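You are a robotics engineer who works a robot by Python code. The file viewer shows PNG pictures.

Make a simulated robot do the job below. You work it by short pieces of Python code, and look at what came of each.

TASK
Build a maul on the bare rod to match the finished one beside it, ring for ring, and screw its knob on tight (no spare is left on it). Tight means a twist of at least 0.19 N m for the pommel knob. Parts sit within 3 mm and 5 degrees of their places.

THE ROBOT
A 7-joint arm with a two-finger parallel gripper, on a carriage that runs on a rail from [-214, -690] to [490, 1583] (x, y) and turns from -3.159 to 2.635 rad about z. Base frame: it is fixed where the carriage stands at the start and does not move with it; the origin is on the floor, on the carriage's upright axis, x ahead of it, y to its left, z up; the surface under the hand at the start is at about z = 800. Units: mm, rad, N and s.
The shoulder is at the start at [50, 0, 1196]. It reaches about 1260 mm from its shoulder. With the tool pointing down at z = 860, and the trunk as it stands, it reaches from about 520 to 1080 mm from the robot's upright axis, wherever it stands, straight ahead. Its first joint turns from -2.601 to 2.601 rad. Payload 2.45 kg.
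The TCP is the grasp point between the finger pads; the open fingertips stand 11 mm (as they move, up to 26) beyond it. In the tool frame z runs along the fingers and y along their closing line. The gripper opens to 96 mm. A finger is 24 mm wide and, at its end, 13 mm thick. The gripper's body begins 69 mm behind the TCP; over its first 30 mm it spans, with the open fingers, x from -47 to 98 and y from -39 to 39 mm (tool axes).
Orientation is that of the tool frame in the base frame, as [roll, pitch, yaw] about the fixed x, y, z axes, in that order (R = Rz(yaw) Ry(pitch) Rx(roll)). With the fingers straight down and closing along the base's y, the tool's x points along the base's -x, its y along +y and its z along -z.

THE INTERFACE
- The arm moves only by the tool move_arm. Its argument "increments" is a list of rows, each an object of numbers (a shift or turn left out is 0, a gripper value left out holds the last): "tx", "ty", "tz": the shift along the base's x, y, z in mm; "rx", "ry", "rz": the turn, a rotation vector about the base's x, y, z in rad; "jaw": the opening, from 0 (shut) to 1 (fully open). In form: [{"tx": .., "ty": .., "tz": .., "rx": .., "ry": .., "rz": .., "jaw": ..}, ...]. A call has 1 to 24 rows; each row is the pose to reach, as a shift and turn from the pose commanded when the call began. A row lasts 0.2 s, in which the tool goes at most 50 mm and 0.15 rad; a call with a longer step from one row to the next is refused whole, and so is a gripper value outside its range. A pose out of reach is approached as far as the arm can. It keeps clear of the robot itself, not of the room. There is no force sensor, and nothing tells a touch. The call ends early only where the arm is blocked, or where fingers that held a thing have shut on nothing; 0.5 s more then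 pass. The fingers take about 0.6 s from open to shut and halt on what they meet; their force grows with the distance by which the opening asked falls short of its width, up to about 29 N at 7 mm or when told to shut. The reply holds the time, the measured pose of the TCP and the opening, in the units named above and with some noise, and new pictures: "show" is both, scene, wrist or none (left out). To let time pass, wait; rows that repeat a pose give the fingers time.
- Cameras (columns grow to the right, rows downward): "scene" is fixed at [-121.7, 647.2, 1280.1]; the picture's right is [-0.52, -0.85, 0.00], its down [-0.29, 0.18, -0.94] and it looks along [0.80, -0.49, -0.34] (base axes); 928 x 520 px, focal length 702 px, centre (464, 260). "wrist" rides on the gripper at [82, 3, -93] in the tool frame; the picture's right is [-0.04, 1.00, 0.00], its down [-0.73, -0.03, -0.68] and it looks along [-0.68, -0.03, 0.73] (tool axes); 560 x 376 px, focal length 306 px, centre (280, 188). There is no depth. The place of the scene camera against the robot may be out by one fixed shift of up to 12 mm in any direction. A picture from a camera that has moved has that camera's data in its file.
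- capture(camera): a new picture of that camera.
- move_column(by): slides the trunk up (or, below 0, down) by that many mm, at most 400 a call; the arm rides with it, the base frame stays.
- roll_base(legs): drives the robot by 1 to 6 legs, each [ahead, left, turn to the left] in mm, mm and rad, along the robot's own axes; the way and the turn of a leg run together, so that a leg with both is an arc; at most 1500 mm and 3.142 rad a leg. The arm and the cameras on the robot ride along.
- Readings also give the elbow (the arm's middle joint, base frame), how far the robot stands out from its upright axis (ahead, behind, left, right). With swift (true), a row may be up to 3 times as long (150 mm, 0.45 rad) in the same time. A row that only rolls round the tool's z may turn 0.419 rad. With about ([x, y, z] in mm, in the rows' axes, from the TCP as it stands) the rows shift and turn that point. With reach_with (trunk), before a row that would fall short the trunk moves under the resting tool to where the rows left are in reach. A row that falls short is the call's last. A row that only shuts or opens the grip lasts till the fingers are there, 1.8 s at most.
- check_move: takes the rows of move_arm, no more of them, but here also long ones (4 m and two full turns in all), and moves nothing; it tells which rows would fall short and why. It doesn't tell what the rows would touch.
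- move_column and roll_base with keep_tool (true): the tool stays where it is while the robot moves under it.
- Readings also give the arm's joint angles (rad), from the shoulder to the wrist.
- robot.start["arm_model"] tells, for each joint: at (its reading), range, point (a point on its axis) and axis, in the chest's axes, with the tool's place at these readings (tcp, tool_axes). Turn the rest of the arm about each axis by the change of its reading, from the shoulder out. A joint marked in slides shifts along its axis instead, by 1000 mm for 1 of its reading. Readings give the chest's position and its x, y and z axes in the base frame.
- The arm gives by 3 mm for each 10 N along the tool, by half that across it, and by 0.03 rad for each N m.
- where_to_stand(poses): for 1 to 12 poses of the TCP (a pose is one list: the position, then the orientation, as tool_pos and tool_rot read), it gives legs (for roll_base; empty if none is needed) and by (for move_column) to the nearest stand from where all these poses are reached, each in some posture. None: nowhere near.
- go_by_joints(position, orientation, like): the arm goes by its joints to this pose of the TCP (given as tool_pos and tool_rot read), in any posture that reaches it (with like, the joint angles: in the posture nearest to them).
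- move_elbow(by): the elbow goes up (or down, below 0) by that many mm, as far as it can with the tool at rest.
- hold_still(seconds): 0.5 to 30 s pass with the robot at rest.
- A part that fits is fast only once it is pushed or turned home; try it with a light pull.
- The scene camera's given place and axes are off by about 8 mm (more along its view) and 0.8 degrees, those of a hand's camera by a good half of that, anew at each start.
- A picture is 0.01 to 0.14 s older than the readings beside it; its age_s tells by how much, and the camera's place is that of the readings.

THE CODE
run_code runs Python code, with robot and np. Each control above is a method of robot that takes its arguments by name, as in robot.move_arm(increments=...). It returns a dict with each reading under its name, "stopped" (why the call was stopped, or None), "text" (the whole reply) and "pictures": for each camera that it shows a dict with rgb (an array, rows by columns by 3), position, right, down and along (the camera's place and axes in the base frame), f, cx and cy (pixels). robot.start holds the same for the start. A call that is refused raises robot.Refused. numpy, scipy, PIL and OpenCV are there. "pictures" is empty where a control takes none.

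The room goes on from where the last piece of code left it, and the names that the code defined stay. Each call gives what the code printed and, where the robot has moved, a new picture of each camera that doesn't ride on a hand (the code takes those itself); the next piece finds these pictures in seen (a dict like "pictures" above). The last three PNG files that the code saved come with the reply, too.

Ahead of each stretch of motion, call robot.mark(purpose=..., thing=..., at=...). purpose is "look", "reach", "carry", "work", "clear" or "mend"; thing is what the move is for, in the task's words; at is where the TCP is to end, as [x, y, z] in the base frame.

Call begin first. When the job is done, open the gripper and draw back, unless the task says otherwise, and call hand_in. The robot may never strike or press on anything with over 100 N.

Request:
begin()

```text
The code runs in /workdir/runs/start0.
t: 0.0
tool_pos: [727.3, -288.4, 1192.3]
tool_rot: [3.141, -0.001, -3.14]
grip_width: 95.9
joint angles: [0.401, 1.852, 0.154, 0.154, 0.0, -1.852, -0.401]
elbow: [641.2, -250.0, 1381.8]
trunk travel left (down, up): [-701.0, 9.0]
robot x, y, heading: [1.4, -0.0, -0.002]
stands out: [776.0, 392.0, 1820.0, 927.0]
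chest position: [0.7, 0.4, 1195.4]
chest axes: [[1.0, 0.0, 0.0], [0.0, 1.0, 0.0], [0.0, 0.0, 1.0]]
at 0 s; pictures: scene
```

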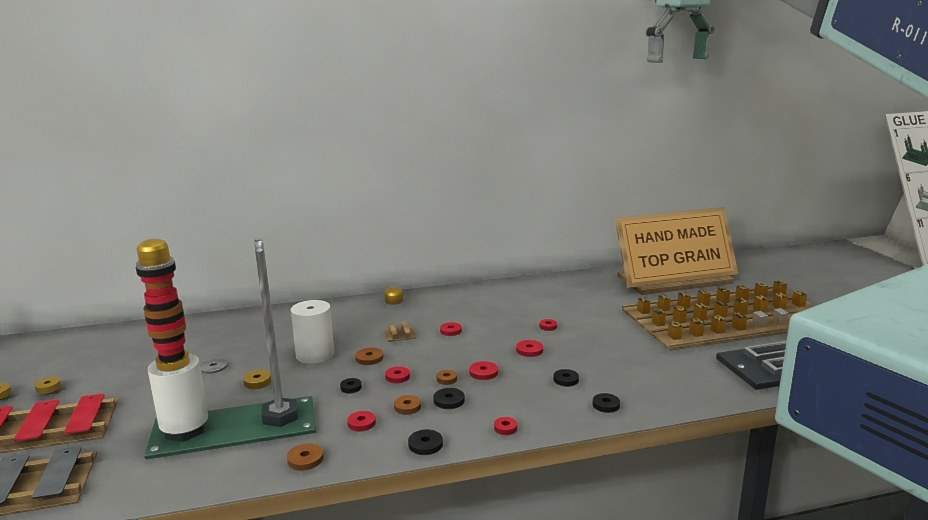

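```python
import json, cv2
from PIL import Image
s=robot.start
for k,v in s.items():
    if k!='pictures': print(k, v)
for k,p in s['pictures'].items():
    print(k,{a:(b if a!='rgb' else b.shape) for a,b in p.items()})
r=robot.capture(camera='wrist')
print(r.keys())
w=r['pictures']['wrist']
print({a:(b if a!='rgb' else b.shape) for a,b in w.items()})
Image.fromarray(w['rgb']).save('w0.png')
sc=s['pictures']['scene']
def crop(img,x0,y0,x1,y1,k,name):
    im=Image.fromarray(np.clip(img,0,255).astype(np.uint8)).crop((x0,y0,x1,y1)).resize(((x1-x0)*k,(y1-y0)*k),Image.BICUBIC); im.save(name)
crop(sc['rgb'],110,220,350,480,4,'c1.png')
crop(sc['rgb'],270,270,640,490,4,'c2.png')
```

```text
stopped None
text t: 0.0
tool_pos: [727.3, -288.4, 1192.3]
tool_rot: [3.141, -0.001, -3.14]
grip_width: 95.9
joint angles: [0.401, 1.852, 0.154, 0.154, 0.0, -1.852, -0.401]
elbow: [641.2, -250.0, 1381.8]
trunk travel left (down, up): [-701.0, 9.0]
robot x, y, heading: [1.4, -0.0, -0.002]
stands out: [776.0, 392.0, 1820.0, 927.0]
chest position: [0.7, 0.4, 1195.4]
chest axes: [[1.0, 0.0, 0.0], [0.0, 1.0, 0.0], [0.0, 0.0, 1.0]]
t 0.0
tool_pos [727.3, -288.4, 1192.3]
tool_rot [3.141, -0.001, -3.14]
grip_width 95.9
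joint angles [0.401, 1.852, 0.154, 0.154, 0.0, -1.852, -0.401]
elbow [641.2, -250.0, 1381.8]
trunk travel left (down, up) [-701.0, 9.0]
robot x, y, heading [1.4, -0.0, -0.002]
stands out [776.0, 392.0, 1820.0, 927.0]
chest position [0.7, 0.4, 1195.4]
chest axes [[1.0, 0.0, 0.0], [0.0, 1.0, 0.0], [0.0, 0.0, 1.0]]
arm_model {'at': [0.40143, 1.85214, 0.15307, 0.15307, -0.00017, -1.85214, -0.40143], 'range': [[-2.56563, 2.56563], [0.66323, 2.40855], [0.0, 0.29671], [0.0, 0.29671], [-2.86234, 2.86234], [-2.00713, 2.00713], [-3.00197, 3.00197]], 'point': [[50.0, 0.0, -130.0], [50.0, 0.0, 0.0], [486.0, -185.1, 136.9], [639.0, -250.0, 184.9], [639.0, -250.0, 184.9], [727.4, -287.5, 212.7], [727.4, -287.5, 147.7]], 'axis': [[0.0, 0.0, -1.0], [-0.3907, -0.9205, 0.0], [0.8843, -0.3753, 0.2777], [0.8843, -0.3753, 0.2777], [0.8843, -0.3753, 0.2777], [-0.3907, -0.9205, 0.0001], [0.0, -0.0001, -1.0]], 'slides': [False, False, True, True, False, False, False], 'tcp': [727.4, -287.6, -3.9], 'tool_axes': [[-1.0, 0.0, 0.0], [0.0, 1.0, -0.0001], [0.0, -0.0001, -1.0]]}
scene {'position': array([-121.7,  647.2, 1280.1]), 'right': array([-0.5193, -0.8546,  0.    ]), 'down': array([-0.2905,  0.1765, -0.9405]), 'along': array([ 0.8037, -0.4884, -0.3399]), 'f': 701.8, 'cx': 464.0, 'cy': 260.0, 'age_s': 0.047, 'rgb': (520, 928, 3)}
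wrist {'position': array([ 644.3, -283.5, 1285.7]), 'right': array([ 4.040e-02,  9.992e-01, -2.000e-04]), 'down': array([ 0.7342, -0.0295,  0.6784]), 'along': array([ 0.6778, -0.0275, -0.7347]), 'f': 305.5, 'cx': 280.0, 'cy': 188.0, 'age_s': 0.054, 'rgb': (376, 560, 3)}
dict_keys(['stopped', 'text', 'taken', 'pictures'])
{'position': array([ 644.3, -283.5, 1285.7]), 'right': array([ 4.040e-02,  9.992e-01, -2.000e-04]), 'down': array([ 0.7342, -0.0295,  0.6784]), 'along': array([ 0.6778, -0.0275, -0.7347]), 'f': 305.5, 'cx': 280.0, 'cy': 188.0, 'age_s': 0.054, 'rgb': (376, 560, 3)}
at 0 s; pictures: w0.png, c1.png, c2.png
```

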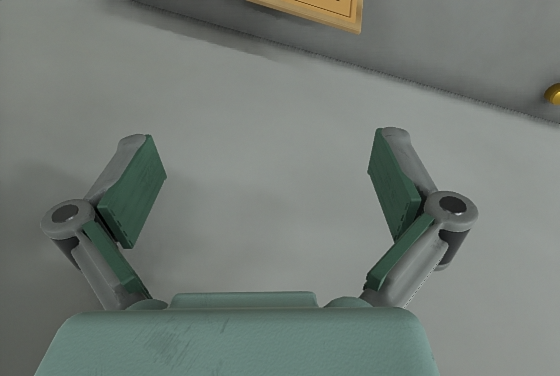

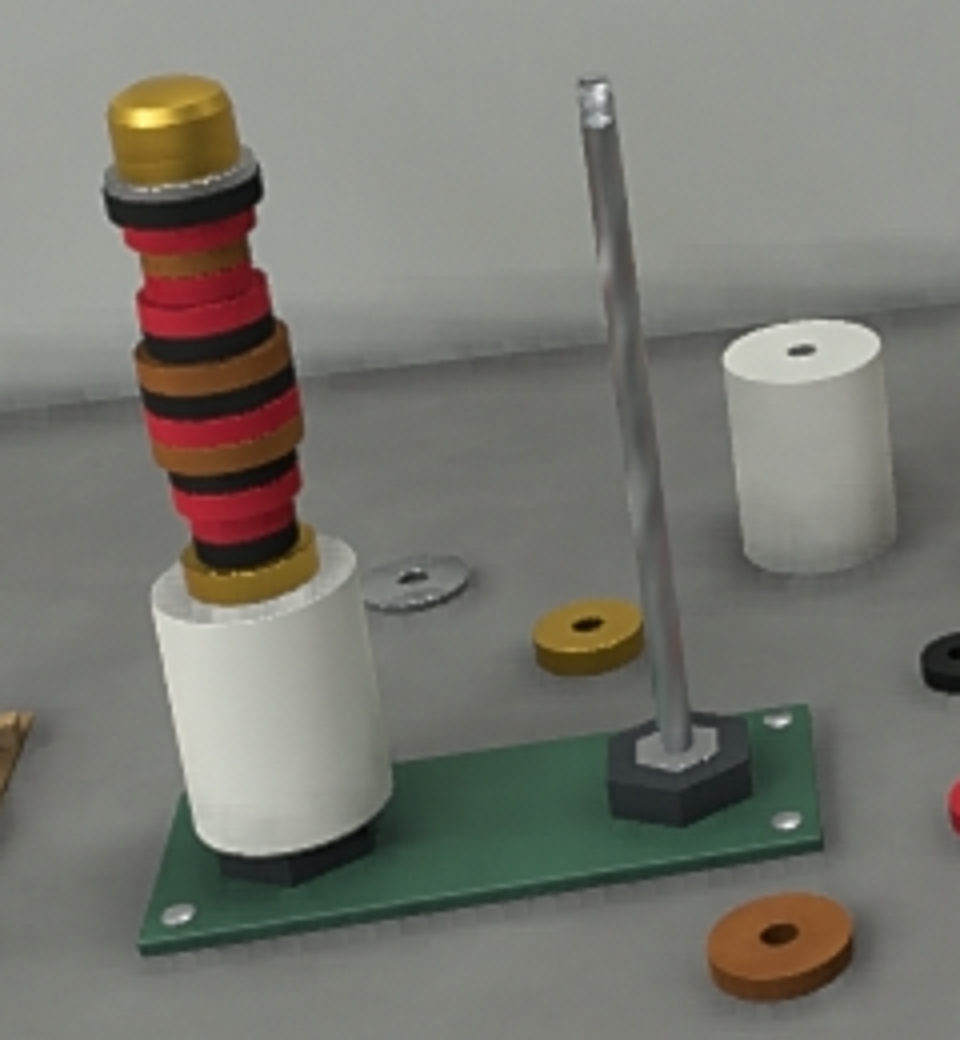

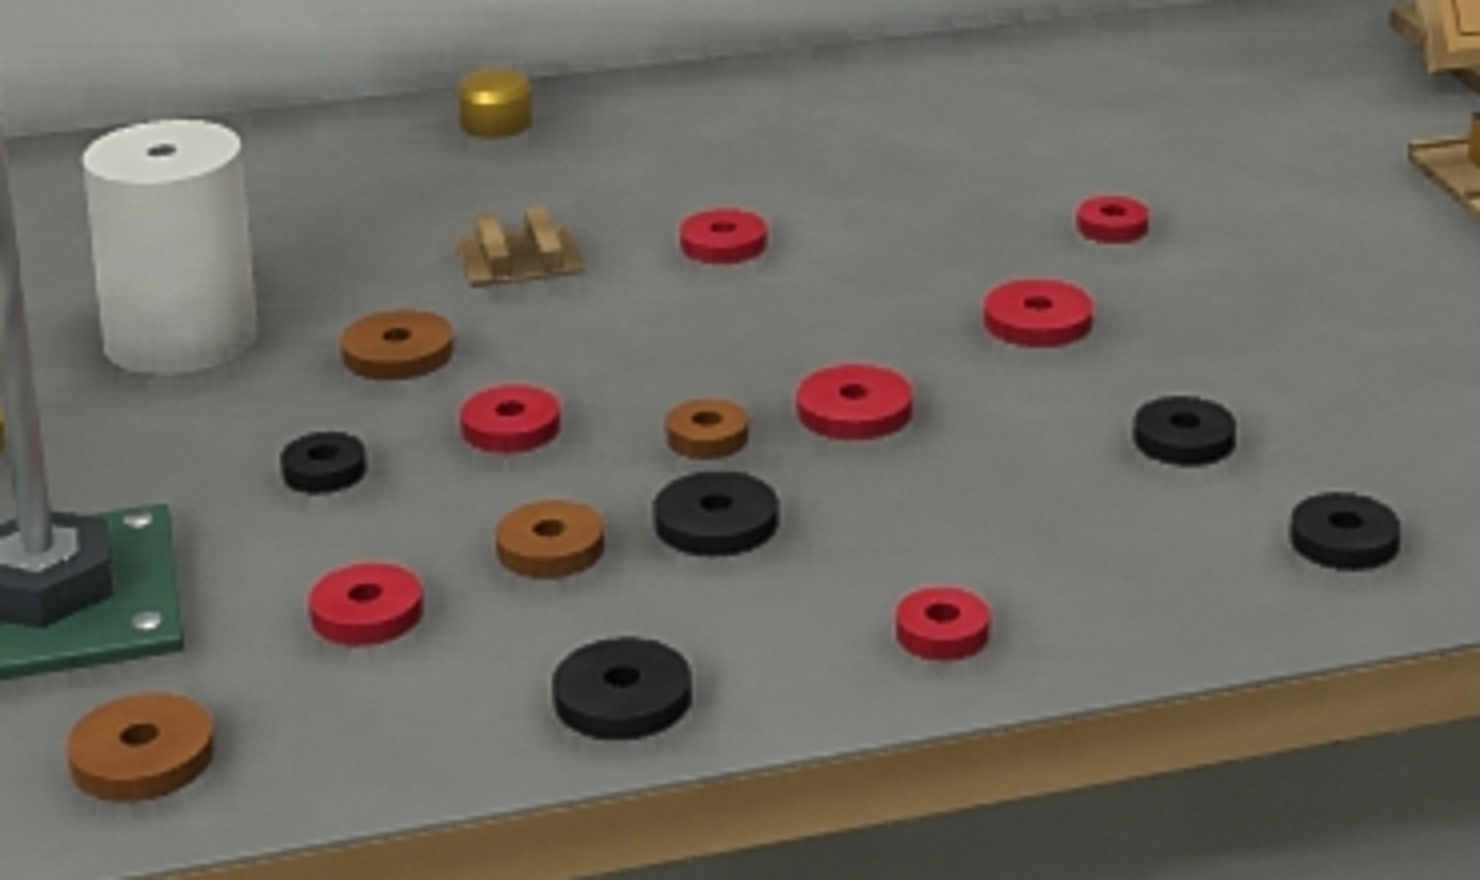

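```python
def avg(cam,n=12):
    acc=[];p=None
    for i in range(n):
        p=robot.capture(camera=cam)['pictures'][cam]; acc.append(p['rgb'].astype(np.float32))
    p=dict(p); p['rgb']=np.mean(acc,0); p['sd']=float(np.std(acc,0).mean()); return p
S0=avg('scene',24); print(S0['sd'])
np.save('S0.npy',S0['rgb'])
def ray(p,u,v):
    d=np.array(p['along'])+np.array(p['right'])*(u-p['cx'])/p['f']+np.array(p['down'])*(v-p['cy'])/p['f']
    return np.array(p['position'],float),d
def onz(p,u,v,z):
    o,d=ray(p,u,v); return o+d*(z-o[2])/d[2]
def proj(p,X):
    d=np.asarray(X,float)-p['position']; z=d@p['along']
    return np.stack([p['cx']+p['f']*(d@p['right'])/z,p['cy']+p['f']*(d@p['down'])/z],-1)
crop(S0['rgb'],120,230,220,380,8,'c1.png')
crop(S0['rgb'],0,340,240,520,5,'c2.png')
crop(S0['rgb'],360,275,440,355,10,'c3.png')
L={'brA':(141,735,146),'rA':(366,593,114),'kA':(622,677,140),'rB':(942,612,95),'brB':(549,528,108),'kB':(716,502,126),'kC':(323,452,86),'rC':(510,408,100),'brC':(707,418,83),'rD':(854,391,117),'brD':(397,334,112),'rE':(724,227,88),'rF':(1038,302,110),'rG':(1112,211,72),'kD':(1184,421,103),'kE':(1345,520,109)}
for k,(a,b,wd) in L.items():
    u,v=270+a/4,270+b/4
    X=onz(S0,u,v,808); z=(X-S0['position'])@S0['along']
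    print(k,X.round(1),round(wd/4*z/S0['f'],1))
for k,(a,b,wd,zz) in {'brass':(588,624,112,808),'washer':(413,577,114,803),'head':(820,540,153,800),'rodbase':(677,748,140,828),'model':(295,800,200,828)}.items():
    u,v=110+a/4,220+b/4
    X=onz(S0,u,v,zz); z=(X-S0['position'])@S0['along']
    print(k,X.round(1),round(wd/4*z/S0['f'],1))
print(onz(S0,394,300,800),onz(S0,400,335,800), onz(S0,150,515,800), onz(S0,770,408,800))
```

```text
0.7412168383598328
brA [540.5 453.2 808. ] 41.0
rA [574.5 370.3 808. ] 34.7
kA [495.2 324.6 808. ] 40.6
rB [474.8 226.2 808. ] 28.6
brB [579.  305.7 808. ] 34.3
kB [565.2 252.4 808. ] 40.6
kC [660.8 348.3 808. ] 28.7
rC [655.4 281.8 808. ] 34.3
brC [614.3 227.5 808. ] 28.3
rD [604.2 174.4 808. ] 40.6
brD [725.8 292.5 808. ] 40.5
rE [742.2 146.  808. ] 34.5
rF [626.   79.3 808. ] 40.7
rG [675.1   7.1 808. ] 28.6
kD [528.2  89.8 808. ] 35.0
kE [451.5  86.6 808. ] 34.7
brass [744.5 449.8 808. ] 38.0
washer [819.4 491.2 803. ] 40.4
head [777.1 356.3 800. ] 56.0
rodbase [618.9 456.5 828. ] 42.0
model [648.9 560.  828. ] 58.1
[901.85696224 167.5949434  800.        ] [772.21306166 220.30457289 800.        ] [533.68190187 617.68638838 800.        ] [338.57381382 -87.61853024 800.        ]
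at 0 s; pictures: c1.png, c2.png, c3.png
```

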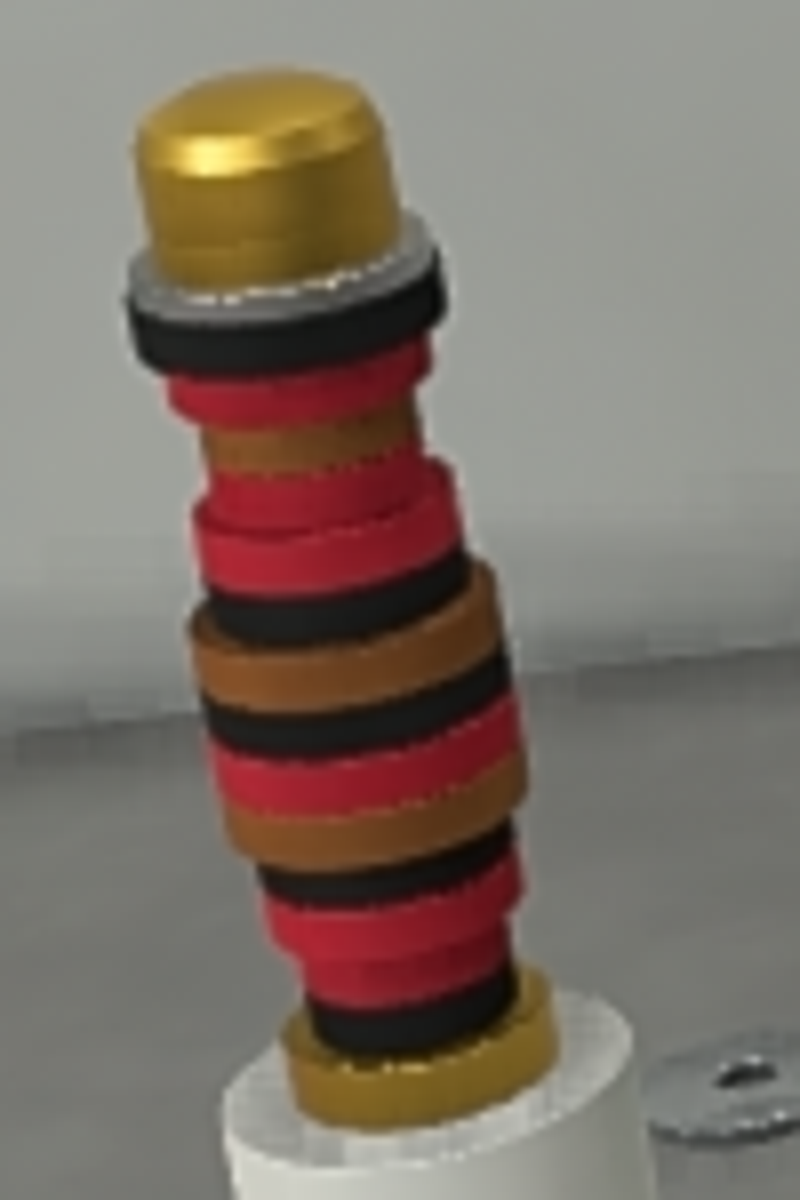

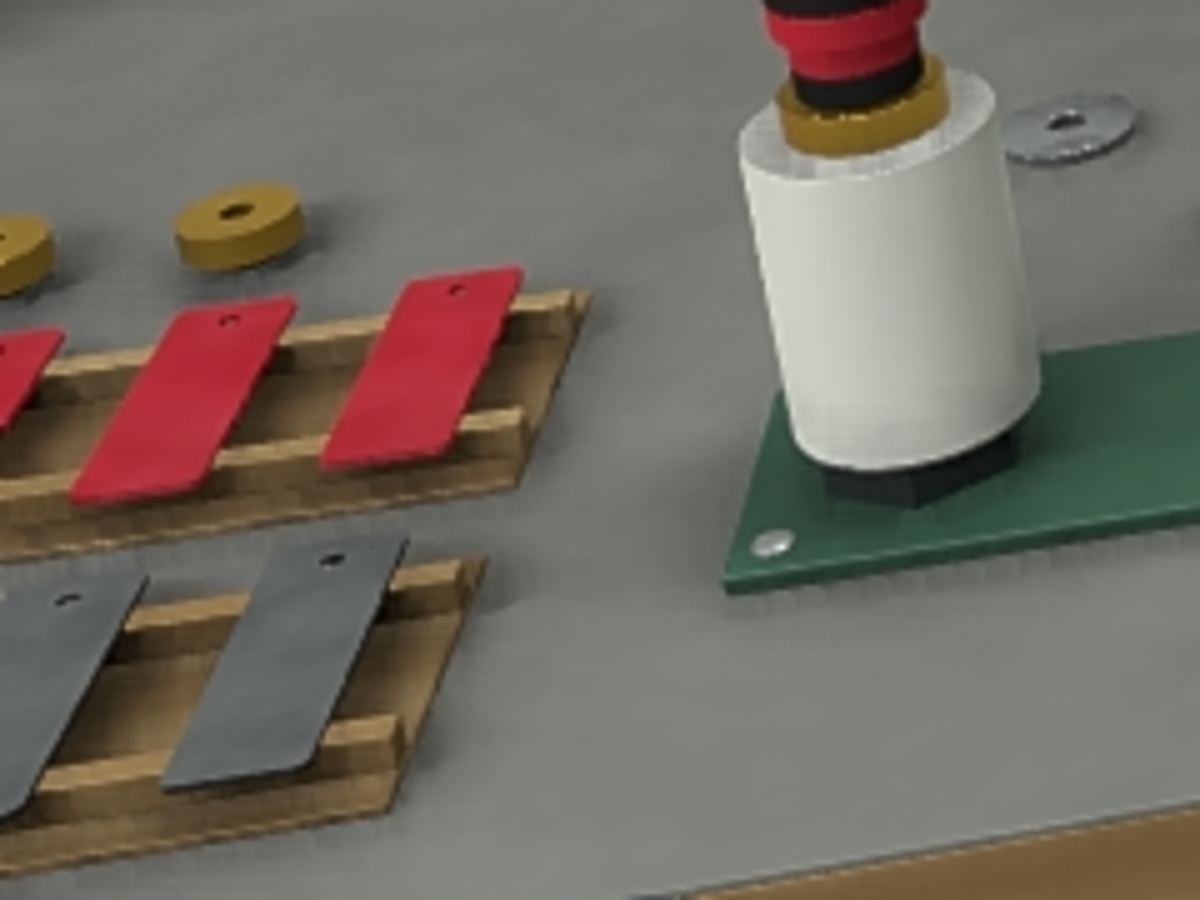

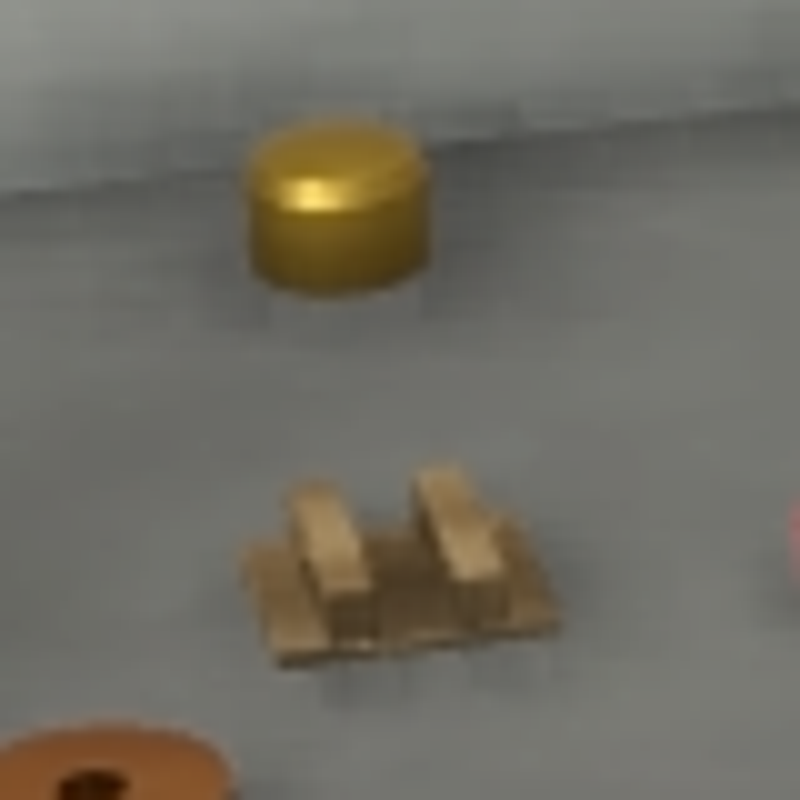

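```python
from scipy.spatial.transform import Rotation as Rot
pi=np.pi
P=[[451,87,826],[475,226,826],[528,90,826],[819,491,824],[902,168,830],[619,456,1120],[451,87,900],[777,356,880]]
r=robot.where_to_stand(poses=[p+[pi,0,pi] for p in P]); print(r['text'])
for p in P:
    d=np.array(p)-np.array(s['tool_pos'])
    r=robot.check_move(increments=[{'tx':d[0],'ty':d[1],'tz':d[2]}]); print(p,r['text'])
print(onz(S0,48,382,808), (onz(S0,48,382,808)-S0['position'])@S0['along']*26/S0['f'])
for z in (1020,1030,1040,1050,1060): print(z,onz(S0,258.5,240,z),onz(S0,152,244,z))
```

```text
legs: None
by: None
[451, 87, 826] would fall short: row 1 (row 1: joint 3, 4 at its end (1 is at the shoulder); short by 123.0 mm and 0.0 rad; no clear posture reaches the last pose from here; it does with the tool turned by [-0.192, 0.192, 0.0] rad about the base axes; with reach_with the robot looks for a place from which the rows are in reach)
[475, 226, 826] every row is in reach
[528, 90, 826] every row is in reach
[819, 491, 824] every row is in reach
[902, 168, 830] every row is in reach
[619, 456, 1120] every row is in reach
[451, 87, 900] would fall short: row 1 (row 1: joint 3, 4 at its end (1 is at the shoulder); short by 126.0 mm and 0.0 rad; no clear posture reaches the last pose from here; it does with the tool turned by [-0.192, 0.192, 0.0] rad about the base axes; with reach_with the robot looks for a place from which the rows are in reach)
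[777, 356, 880] every row is in reach
[873.35888106 693.01915222 808.        ] 34.743881458734094
1020 [ 679.15800446  445.17664225 1020.        ] [ 728.68905427  555.32115524 1020.        ]
1030 [ 648.36761597  452.94378403 1030.        ] [ 695.99435784  558.85359833 1030.        ]
1040 [ 617.57722749  460.71092581 1040.        ] [ 663.2996614   562.38604142 1040.        ]
1050 [ 586.78683901  468.47806759 1050.        ] [ 630.60496497  565.91848451 1050.        ]
1060 [ 555.99645052  476.24520937 1060.        ] [ 597.91026853  569.4509276  1060.        ]
at 0 s; pictures: scene
```

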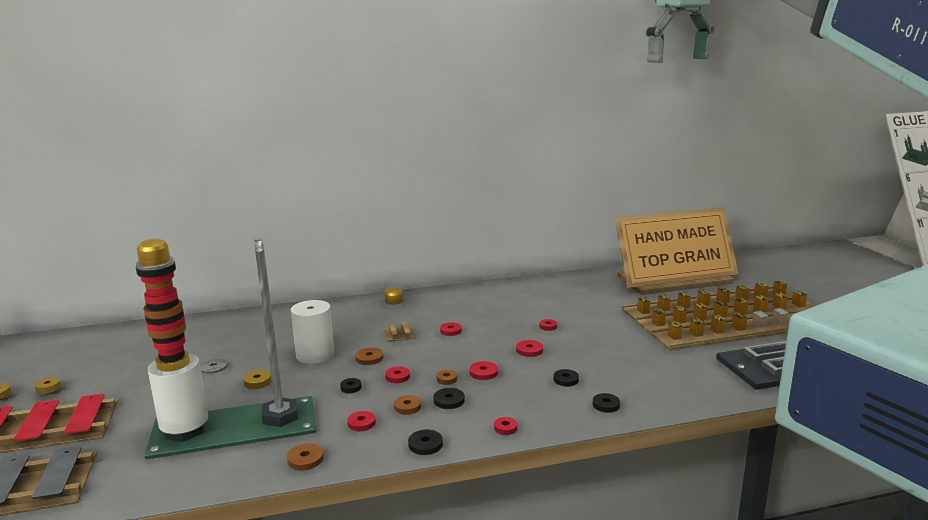

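```python
def chk(p):
    d=np.array(p)-np.array(s['tool_pos'])
    r=robot.check_move(increments=[{'tx':0,'ty':288,'tz':0},{'tx':d[0],'ty':d[1],'tz':d[2]}]); return r['text']
for z in (826,900,980):
    for x in (480,490,500,510,520,530): print(z,x,chk([x,0,z])[:130])
for x in (1050,1060,1070,1080,1090): print(x,chk([x,0,824])[:130])
for sub in ([0,1,2,5],[0,1,2,4,5],[3,4,5,7]):
    print(sub,robot.where_to_stand(poses=[P[i]+[pi,0,pi] for i in sub])['text'])
```

```text
826 480 would fall short: row 2 (row 2: joint 3, 4 at its end (1 is at the shoulder); short by 32.0 mm and 0.0 rad; the last pose is in re
826 490 every row is in reach
826 500 every row is in reach
826 510 every row is in reach
826 520 every row is in reach
826 530 every row is in reach
900 480 would fall short: row 2 (row 2: joint 3, 4 at its end (1 is at the shoulder); short by 54.0 mm and 0.0 rad; no clear posture reach
900 490 would fall short: row 2 (row 2: joint 3, 4 at its end (1 is at the shoulder); short by 35.0 mm and 0.0 rad; the last pose is in re
900 500 would fall short: row 2 (row 2: joint 3, 4 at its end (1 is at the shoulder); short by 17.0 mm and 0.0 rad; the last pose is in re
900 510 every row is in reach
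900 520 every row is in reach
900 530 every row is in reach
980 480 would fall short: row 2 (row 2: joint 3, 4 at its end (1 is at the shoulder); short by 47.0 mm and 0.0 rad; the last pose is in re
980 490 would fall short: row 2 (row 2: joint 3, 4 at its end (1 is at the shoulder); short by 35.0 mm and 0.0 rad; the last pose is in re
980 500 would fall short: row 2 (row 2: joint 3, 4 at its end (1 is at the shoulder); short by 23.0 mm and 0.0 rad; the last pose is in re
980 510 would fall short: row 2 (row 2: joint 3, 4 at its end (1 is at the shoulder); short by 9.0 mm and 0.0 rad; the last pose is in rea
980 520 every row is in reach
980 530 every row is in reach
1050 every row is in reach
1060 every row is in reach
1070 every row is in reach
1080 every row is in reach
1090 every row is in reach
[0, 1, 2, 5] legs: [[-21.6, -69.9, 0.0]]
by: 0.0
[0, 1, 2, 4, 5] legs: [[-21.6, -69.9, 0.0]]
by: 0.0
[3, 4, 5, 7] legs: [[38.8, 125.6, 0.0]]
by: 0.0
at 0 s; pictures: scene
```

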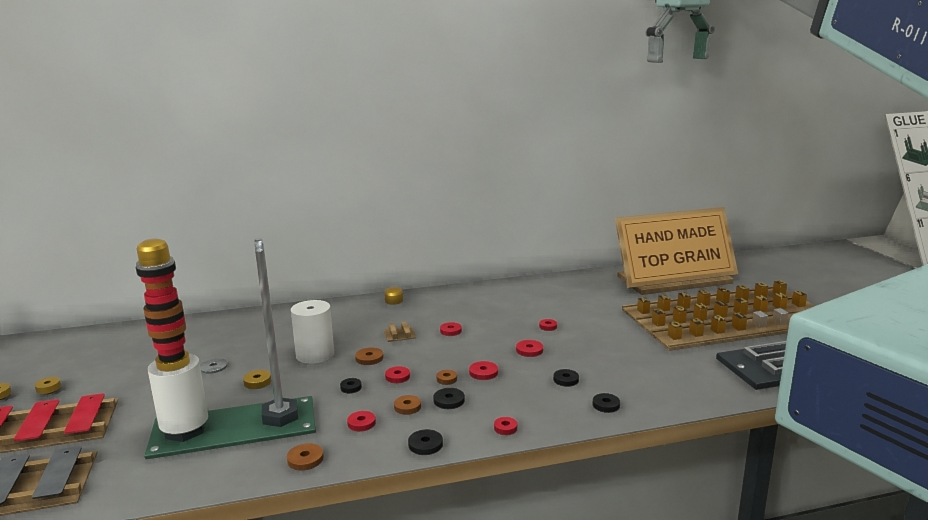

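```python
W0=avg('wrist',12); print(W0['sd'])
r=robot.capture(camera='wrist'); print(r['text'], r['taken'])
ps=[robot.capture(camera='wrist')['pictures']['wrist'] for i in range(6)]
for p in ps: print(p['position'],p['along'],p['right'])
print('knob wrist',onz(W0,556,95,810),' scene',onz(S0,394,295.5,810))
print('sign corner wrist',onz(W0,361,33,803))
print(proj(S0,[[727.3,-288.4+48,1181],[727.3,-288.4-48,1181]]))
crop(S0['rgb'],620,0,740,80,10,'c1.png')
crop(S0['rgb'],600,190,928,400,4,'c2.png')
crop(W0['rgb'],0,0,560,376,2,'c3.png')
for uv in [(628,292),(738,280),(622,308),(672,349),(717,358),(755,388)]: print(uv,onz(S0,*uv,800).round())
```

```text
4.091500759124756
taken 
[ 644.3 -283.5 1285.7] [ 0.6778 -0.0275 -0.7347] [ 4.040e-02  9.992e-01 -2.000e-04]
[ 644.3 -283.5 1285.7] [ 0.6778 -0.0275 -0.7347] [ 4.040e-02  9.992e-01 -2.000e-04]
[ 644.3 -283.5 1285.7] [ 0.6778 -0.0275 -0.7347] [ 4.040e-02  9.992e-01 -2.000e-04]
[ 644.3 -283.5 1285.7] [ 0.6778 -0.0275 -0.7347] [ 4.040e-02  9.992e-01 -2.000e-04]
[ 644.3 -283.5 1285.7] [ 0.6778 -0.0275 -0.7347] [ 4.040e-02  9.992e-01 -2.000e-04]
[ 644.3 -283.5 1285.7] [ 0.6778 -0.0275 -0.7347] [ 4.040e-02  9.992e-01 -2.000e-04]
knob wrist [892.30433207 163.29416707 810.        ]  scene [898.3958108  168.90258263 810.        ]
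sign corner wrist [ 785.67386814 -170.58394307  803.        ]
[[657.93318521  70.68527398]
 [698.45753542  68.16523566]]
(628, 292) [ 718. -206.  800.]
(738, 280) [ 654. -422.  800.]
(622, 308) [ 670. -147.  800.]
(672, 349) [ 519. -105.  800.]
(717, 358) [ 465. -139.  800.]
(755, 388) [ 381. -114.  800.]
at 0 s; pictures: c1.png, c2.png, c3.png
```

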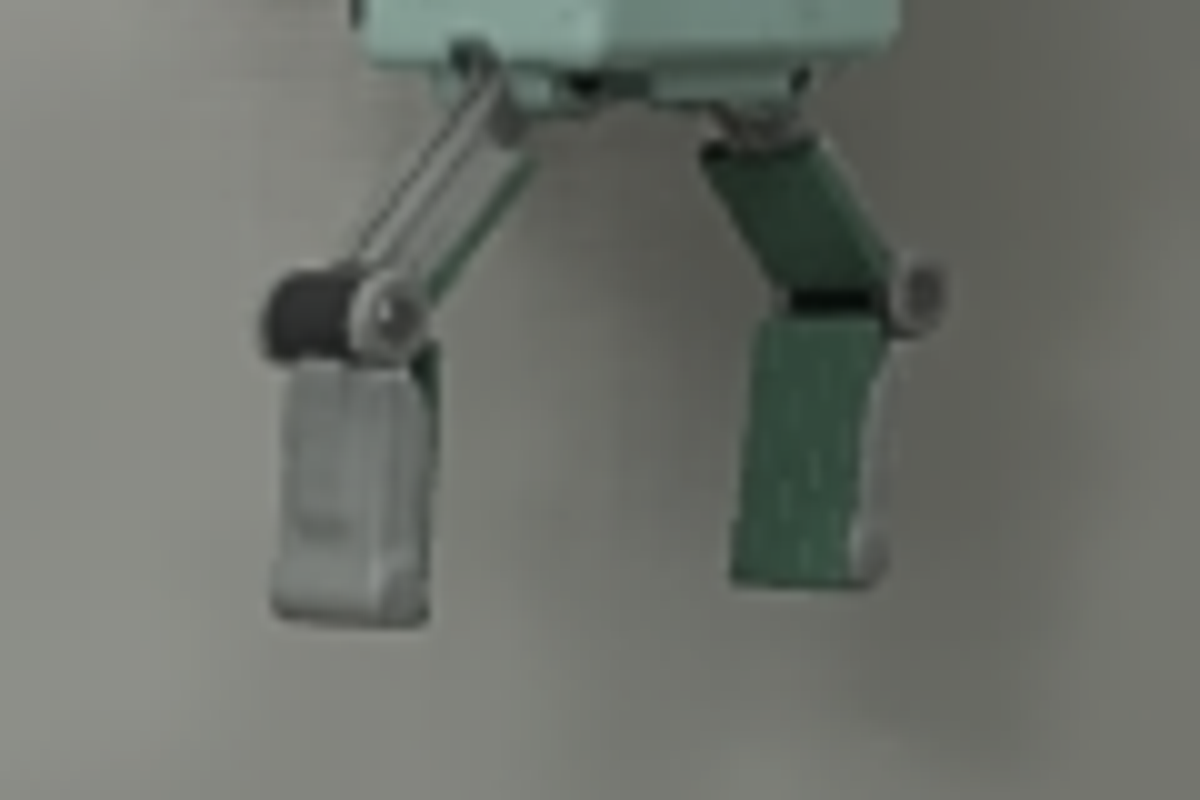

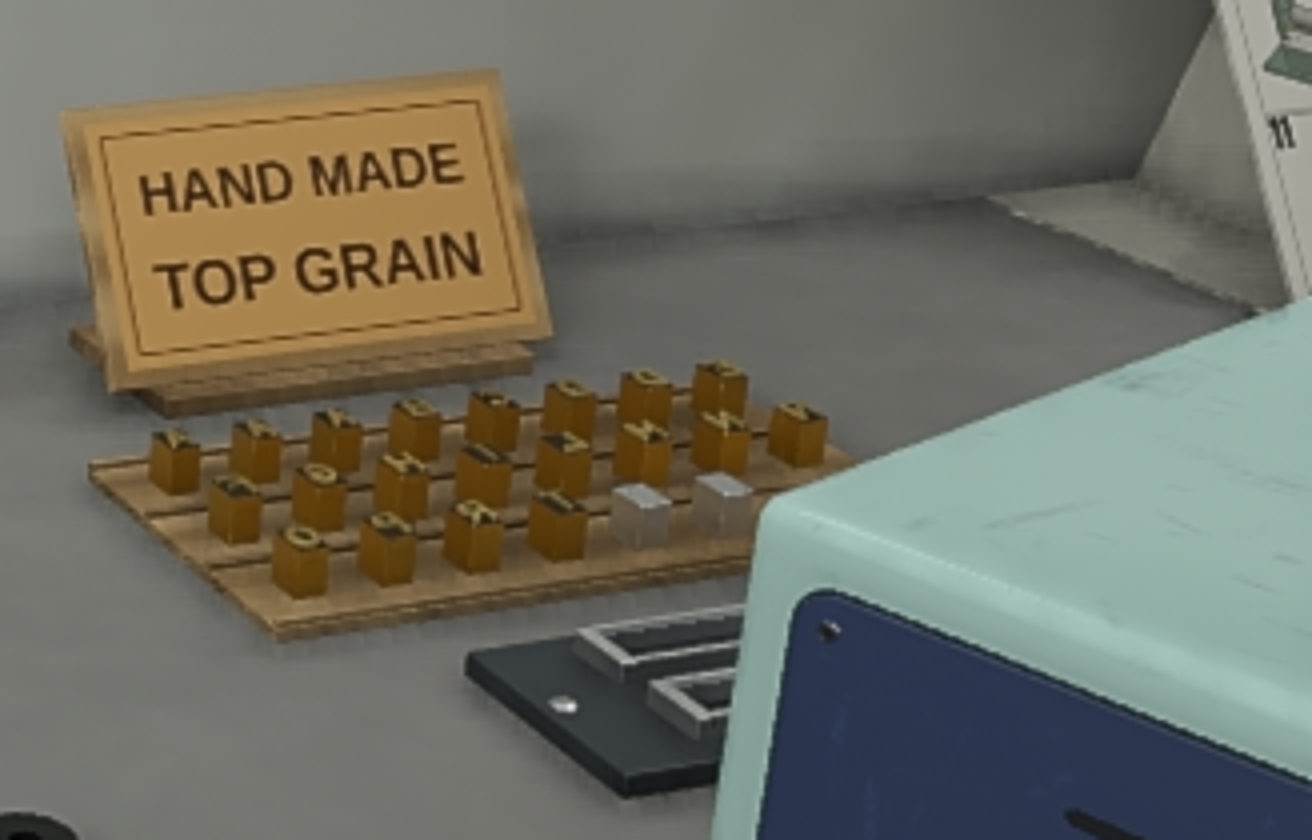

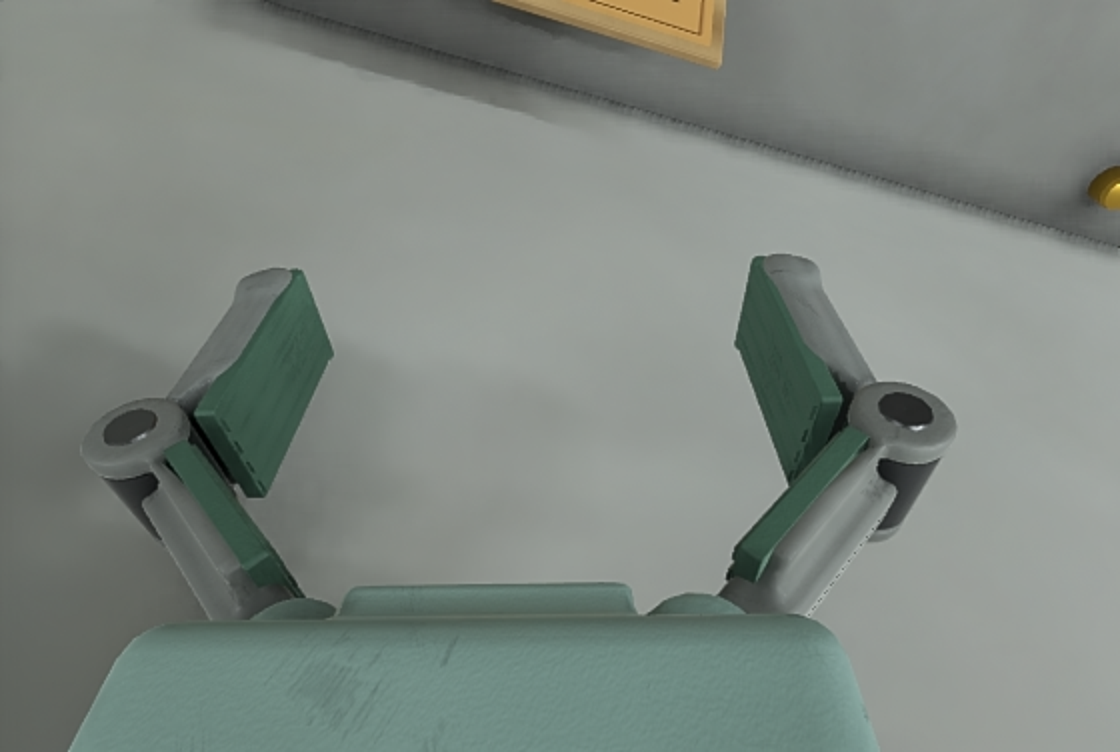

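```python
u_=np.array([704,2273.]);u_/=np.linalg.norm(u_); n_=np.array([u_[1],-u_[0]])
def wn(X): return (round(float(np.dot(X[:2],n_)),1),round(float(np.dot(X[:2],u_)),1))
for uv in [(140,4),(340,61),(559,124)]: X=onz(W0,*uv,800); print(X.round(),wn(X))
for uv in [(0,335),(135,322),(340,301),(440,289),(600,268),(840,240)]: X=onz(S0,*uv,800); print(X.round(),wn(X))
print('knob',wn([895,165]),'washer',wn([819,491]),'head',wn([777,356]),'tcp',wn([727,-288]),'rod',wn([619,456]))
im=S0['rgb']; g=np.clip((im-60)*2.2,0,255); crop(g,0,0,928,520,2,'c1.png')
```

```text
[ 737. -482.  800.] (846.2, -242.7)
[ 826. -197.  800.] (847.4, 56.2)
[955. 210. 800.] (850.0, 483.2)
[1095.  751.  800.] (823.6, 1041.6)
[1038.  565.  800.] (824.0, 847.0)
[946. 249. 800.] (830.3, 518.3)
[904.  74. 800.] (841.8, 338.6)
[ 836. -246.  800.] (871.7, 12.9)
[ 697. -812.  800.] (905.7, -569.0)
knob (806.1, 422.4) washer (637.1, 711.3) head (636.9, 569.9) tcp (779.7, -60.0) rod (456.4, 618.7)
at 0 s; pictures: c1.png
```

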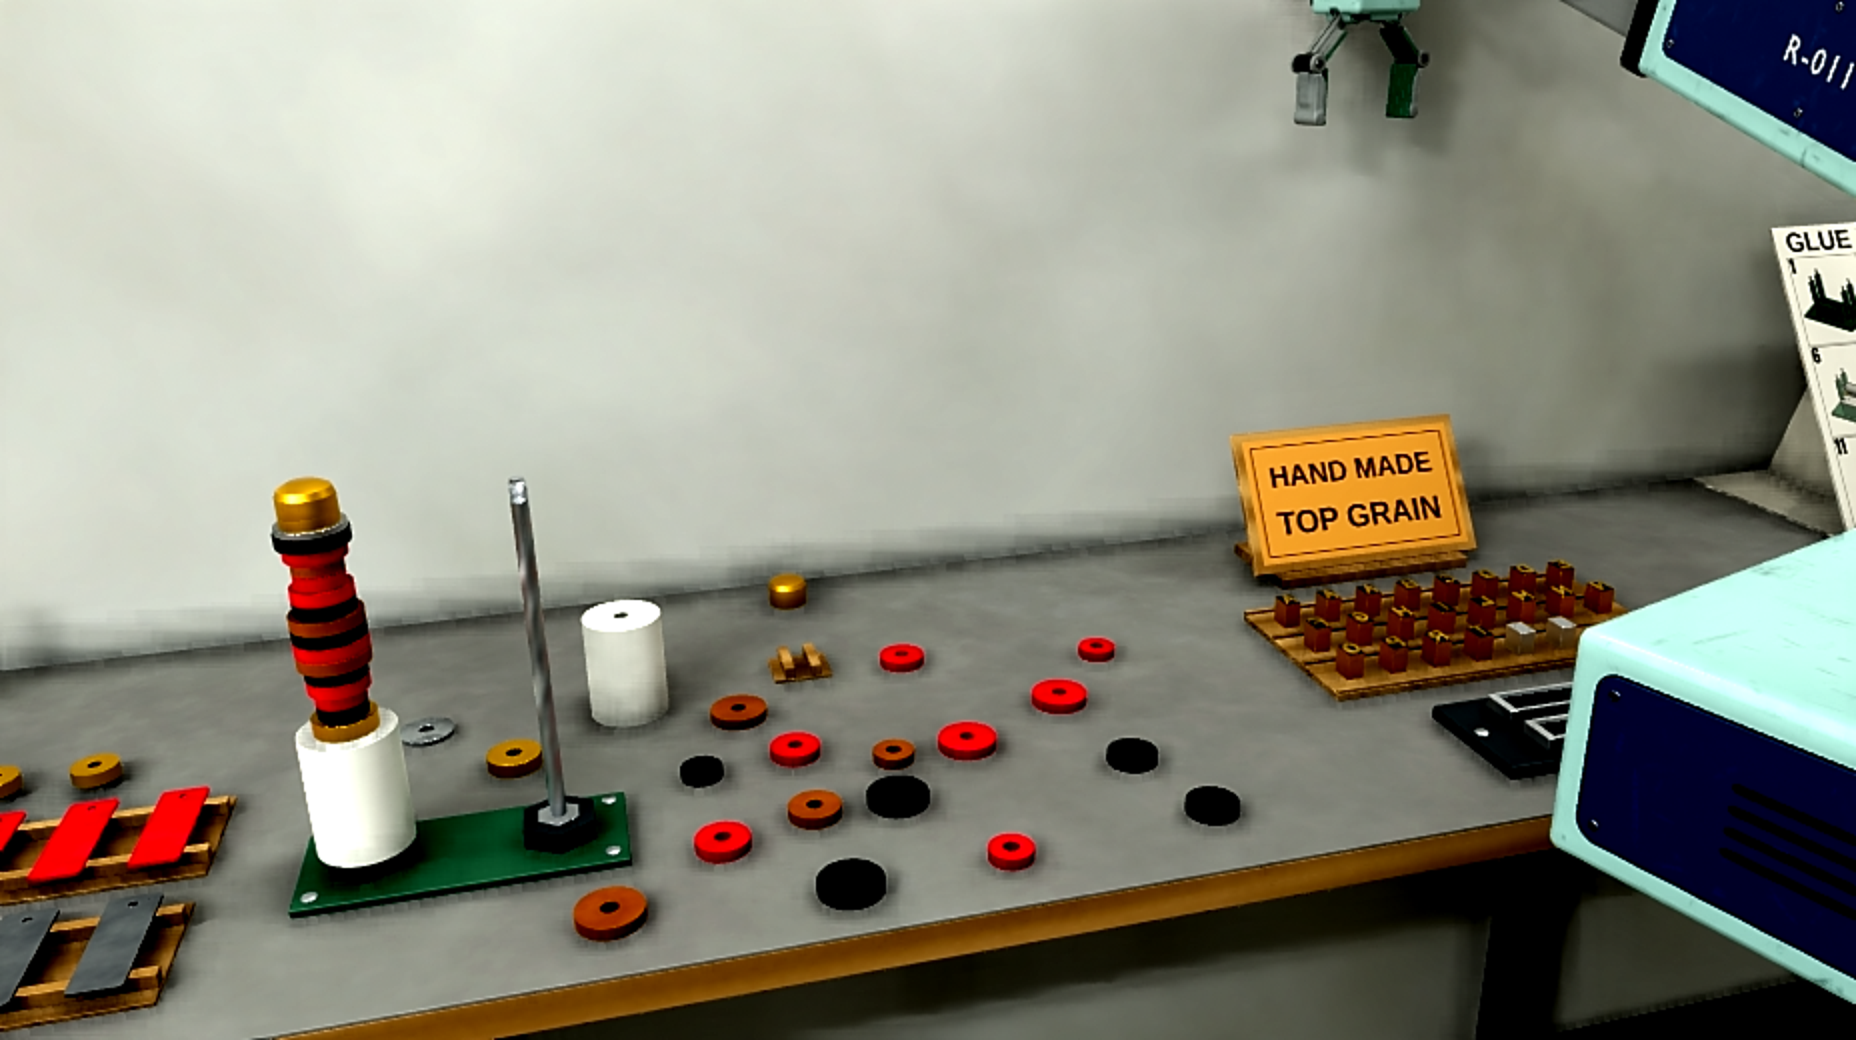

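```python
import pickle
R0=Rot.from_euler('xyz',[pi,0,pi])
def RY(deg): return Rot.from_rotvec([0,0,np.radians(deg)])*R0
class St: pass
C=St(); C.p=np.array([727.4,-287.6,1192.1]); C.yaw=0.0; C.tilt=0.0; C.w=96.0
def ORI(yaw,tilt=0.0): return RY(yaw)*Rot.from_rotvec([0,np.radians(tilt),0])
LOG=[]
def plan(wps,blend=40,v=45,acc=14,vend=None):
    # wps: list of dict(p,yaw,tilt,w,b); states = x,y,z,yaw,tilt,w
    cur=np.r_[C.p,C.yaw,C.tilt,C.w]; Q=[cur];B=[0]
    for w in wps:
        q=Q[-1].copy()
        if 'p' in w:q[:3]=w['p']
        if 'yaw' in w:q[3]=w['yaw']
        if 'tilt' in w:q[4]=w['tilt']
        if 'w' in w:q[5]=w['w']
        Q.append(q);B.append(w.get('b',blend))
    def met(d): return max(np.linalg.norm(d[:3]),np.radians(np.hypot(d[3],d[4]))*320,1e-6)
    pts=[Q[0]]
    for i in range(1,len(Q)-1):
        la,lb=met(Q[i]-Q[i-1]),met(Q[i+1]-Q[i])
        a=Q[i]+(Q[i-1]-Q[i])*min(B[i]/la,0.5 if i>1 else 0.8); b=Q[i]+(Q[i+1]-Q[i])*min(B[i]/lb,0.5 if i<len(Q)-2 else 0.8)
        for t in np.linspace(0,1,16): pts.append((1-t)**2*a+2*t*(1-t)*Q[i]+t*t*b)
    pts.append(Q[-1]); pts=np.array(pts)
    sl=np.r_[0,np.cumsum([met(d) for d in np.diff(pts,axis=0)])]; Ltot=sl[-1]
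    dec=vend or acc
    for n in range(1,200):
        st=np.array([min(v,acc*(i+0.7),dec*(n-i-0.5)) for i in range(n)])
        if st.sum()>=Ltot: break
    ss=np.cumsum(st)*Ltot/st.sum()
    return np.stack([np.interp(ss,sl,pts[:,j]) for j in range(6)],1)
def rows_of(T):
    Rc=ORI(C.yaw,C.tilt); rows=[]
    for q in T:
        d=q[:3]-C.p; rv=(ORI(q[3],q[4])*Rc.inv()).as_rotvec()
        rows.append(dict(tx=float(d[0]),ty=float(d[1]),tz=float(d[2]),rx=float(rv[0]),ry=float(rv[1]),rz=float(rv[2]),jaw=float(np.clip(q[5]/96,0,1))))
    return rows
def run(T,quiet=False):
    global last
    for i in range(0,len(T),24):
        t=T[i:i+24]; last=robot.move_arm(increments=rows_of(t))
        q=t[-1]; C.p=np.array(q[:3]); C.yaw,C.tilt,C.w=map(float,q[3:6])
        e=np.array(last['tool_pos'])-C.p; er=(Rot.from_euler('xyz',last['tool_rot'])*ORI(C.yaw,C.tilt).inv()).as_rotvec()
        LOG.append((C.p.copy(),C.yaw,C.tilt,C.w,last['tool_pos'],last['tool_rot'],last['grip_width'],last['joint angles'],last['chest position']))
        if not quiet or last['stopped']: print('t',last['t'],'rows',len(t),'cmd',C.p.round(1),round(C.yaw,1),'err',e.round(1),er.round(4),'grip',last['grip_width'],'stopped',last['stopped'])
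        if last['stopped']: print(last['text']); raise RuntimeError('stopped')
    return last
def go(*wps,**k): return run(plan(list(wps),**k))
V={}
def view(name,n=10,scene=True):
    w=avg('wrist',n); w.update(cp=C.p.copy(),yaw=C.yaw,tilt=C.tilt,tp=np.array(last['tool_pos']),tr=np.array(last['tool_rot']),gw=last['grip_width'])
    if scene: w['scene']=avg('scene',4)['rgb']
    V[name]=w; crop(w['rgb'][::-1,::-1],0,0,560,376,2,'w.png'); return w
W0.update(cp=C.p.copy(),yaw=0.,tilt=0.,tp=np.array(s['tool_pos']),tr=np.array(s['tool_rot']),gw=95.9,scene=S0['rgb']); V['v0']=W0
T=plan([dict(p=[705,-170,1160],yaw=40,b=100),dict(p=[715,-30,1120],yaw=100)])
print(T.round(0)); print(robot.check_move(increments=rows_of(T))['text'])
robot.mark(purpose='reach',thing='maul head',at=[777,356,880])
run(T); print(last['text']); view('v1');
```

```text
[[ 726. -283. 1191.    2.    0.   96.]
 [ 724. -271. 1187.    6.    0.   96.]
 [ 721. -252. 1182.   12.    0.   96.]
 [ 716. -229. 1176.   20.    0.   96.]
 [ 712. -207. 1170.   28.    0.   96.]
 [ 709. -185. 1164.   35.    0.   96.]
 [ 708. -165. 1158.   43.    0.   96.]
 [ 707. -145. 1153.   51.    0.   96.]
 [ 708. -127. 1148.   58.    0.   96.]
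 [ 709. -109. 1143.   66.    0.   96.]
 [ 711.  -91. 1137.   74.    0.   96.]
 [ 712.  -73. 1132.   82.    0.   96.]
 [ 713.  -55. 1127.   89.    0.   96.]
 [ 714.  -41. 1123.   95.    0.   96.]
 [ 715.  -33. 1121.   99.    0.   96.]
 [ 715.  -30. 1120.  100.    0.   96.]]
every row is in reach
t 3.6 rows 16 cmd [ 715.  -30. 1120.] 100.0 err [ 0.9 -0.4  1.1] [-0.0038 -0.0013 -0.0057] grip 95.9 stopped None
t: 3.6
tool_pos: [715.9, -30.4, 1121.1]
tool_rot: [-3.141, -0.004, -1.402]
grip_width: 95.9
joint angles: [0.044, 1.78, 0.11, 0.11, -0.005, -1.778, -1.787]
elbow: [616.2, -24.6, 1317.1]
joints allow a turn about the tool's z of: [4.712, -1.222]
trunk travel left (down, up): [-701.0, 9.0]
robot x, y, heading: [1.4, -0.0, -0.002]
stands out: [785.0, 392.0, 1820.0, 927.0]
chest position: [0.8, 0.4, 1195.4]
chest axes: [[1.0, 0.0, -0.0001], [0.0, 1.0, 0.0], [0.0001, 0.0, 1.0]]
at 4 s; pictures: scene, w.png
```

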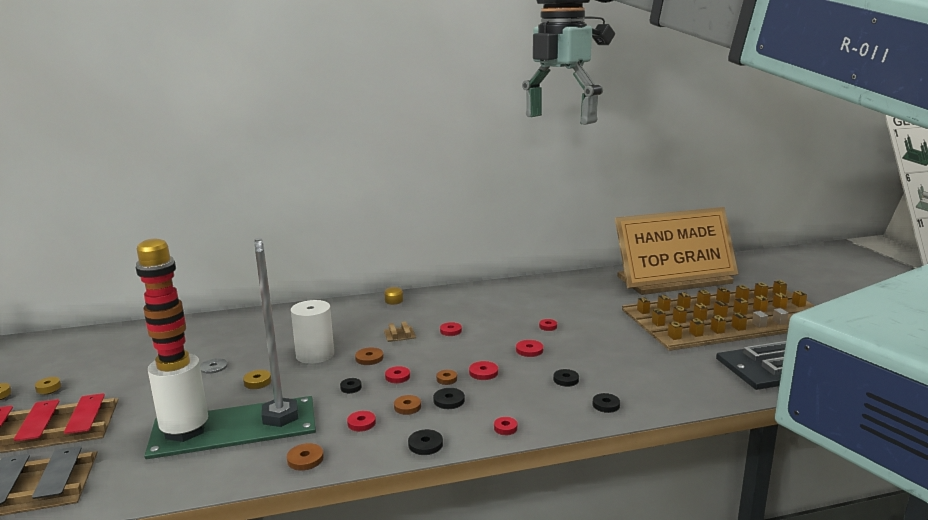

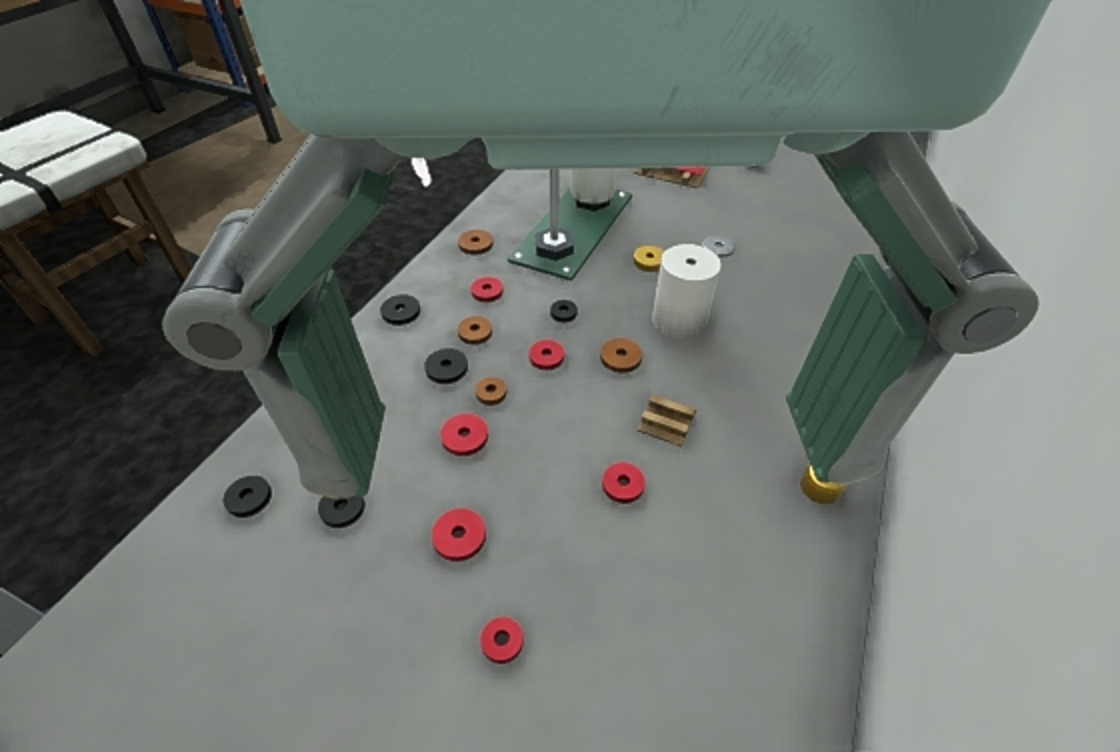

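```python
def unflip(a,b): return (560-a/2,376-b/2)
obs1={'brA':(475,239),'rA':(486,287),'kA':(400,307),'brB':(475,327),'kB':(446,363),'kC':(563,308),'rC':(546,352),'brC':(491,388),'rD':(464,432),'brD':(621,352),'rE':(623,480),'rF':(458,532),'rG':(501,638),'kD':(340,505),'kE':(246,493),'brass':(649,256),'washer':(718,244)}
L['brass']=((110+588/4-270)*4,(220+624/4-270)*4,112);L['washer']=((110+413/4-270)*4,(220+577/4-270)*4,114)
for k,ab in obs1.items():
    X=onz(V['v1'],*unflip(*ab),808 if k!='washer' else 803); Y=onz(S0,270+L[k][0]/4,270+L[k][1]/4,X[2])
    print(k,X.round(1),(Y-X).round(1))
print('knob',onz(V['v1'],*unflip(822,482),808),wn(onz(V['v1'],*unflip(822,482),808)))
for ab in [(888,455),(870,610),(855,745),(40,612),(258,405),(503,172)]: print(wn(onz(V['v1'],*unflip(*ab),800)))
print('rod',onz(V['v1'],*unflip(554,238),828),'head',onz(V['v1'],*unflip(691,261),880),onz(V['v1'],*unflip(682,315),800))
```

```text
brA [555.9 451.8 808. ] [-15.4   1.4   0. ]
rA [586.3 370.4 808. ] [-11.7  -0.1   0. ]
kA [507.5 328.  808. ] [-12.4  -3.4   0. ]
brB [588.6 309.5 808. ] [-9.6 -3.8  0. ]
kB [573.1 258.7 808. ] [-7.9 -6.2  0. ]
kC [669.7 348.7 808. ] [-8.9 -0.4  0. ]
rC [662.  285.1 808. ] [-6.6 -3.3  0. ]
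brC [620.3 234.3 808. ] [-6.1 -6.8  0. ]
rD [608.2 183.6 808. ] [-4.  -9.2  0. ]
brD [731.4 294.6 808. ] [-5.6 -2.1  0. ]
rE [742.1 154.6 808. ] [ 0.1 -8.5  0. ]
rF [625.5  93.9 808. ] [  0.6 -14.5   0. ]
rG [671.4  24.1 808. ] [  3.6 -17.    0. ]
kD [531.9 103.8 808. ] [ -3.7 -14.    0. ]
kE [456.8 104.2 808. ] [ -5.3 -17.6   0. ]
brass [752.2 446.8 808. ] [-7.7  3.   0. ]
washer [829.5 486.9 803. ] [-10.1   4.2   0. ]
knob [895.92080925 173.56415229 808.        ] (804.5, 430.9)
(851.3, 486.9)
(851.7, 346.0)
(852.4, 257.8)
(340.9, 107.6)
(343.4, 309.5)
(348.4, 751.8)
rod [648.23800488 437.51817052 828.        ] head [785.24679553 345.74167952 880.        ] [789.22029762 363.45386354 800.        ]
at 4 s; pictures: none, as the robot has not moved
```

```python
robot.mark(purpose='reach',thing='maul head',at=[787,355,880])
last=robot.roll_base(legs=[[-32.5,-105.0,0.0]],keep_tool=True); print(last['text'])
view('v1b');
```

```text
t: 6.7
tool_pos: [715.2, -27.9, 1120.2]
tool_rot: [-3.14, -0.006, -1.399]
grip_width: 95.9
joint angles: [-0.108, 1.77, 0.127, 0.127, -0.005, -1.768, -1.635]
elbow: [617.3, -40.9, 1315.7]
trunk travel left (down, up): [-701.0, 9.0]
robot x, y, heading: [-33.5, -101.5, 0.002]
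stands out: [817.0, 361.0, 1924.0, 822.0]
chest position: [-32.7, -104.0, 1195.5]
chest axes: [[1.0, 0.0015, 0.0], [-0.0015, 1.0, 0.0001], [0.0, -0.0001, 1.0]]
at 7 s; pictures: scene, w.png
```

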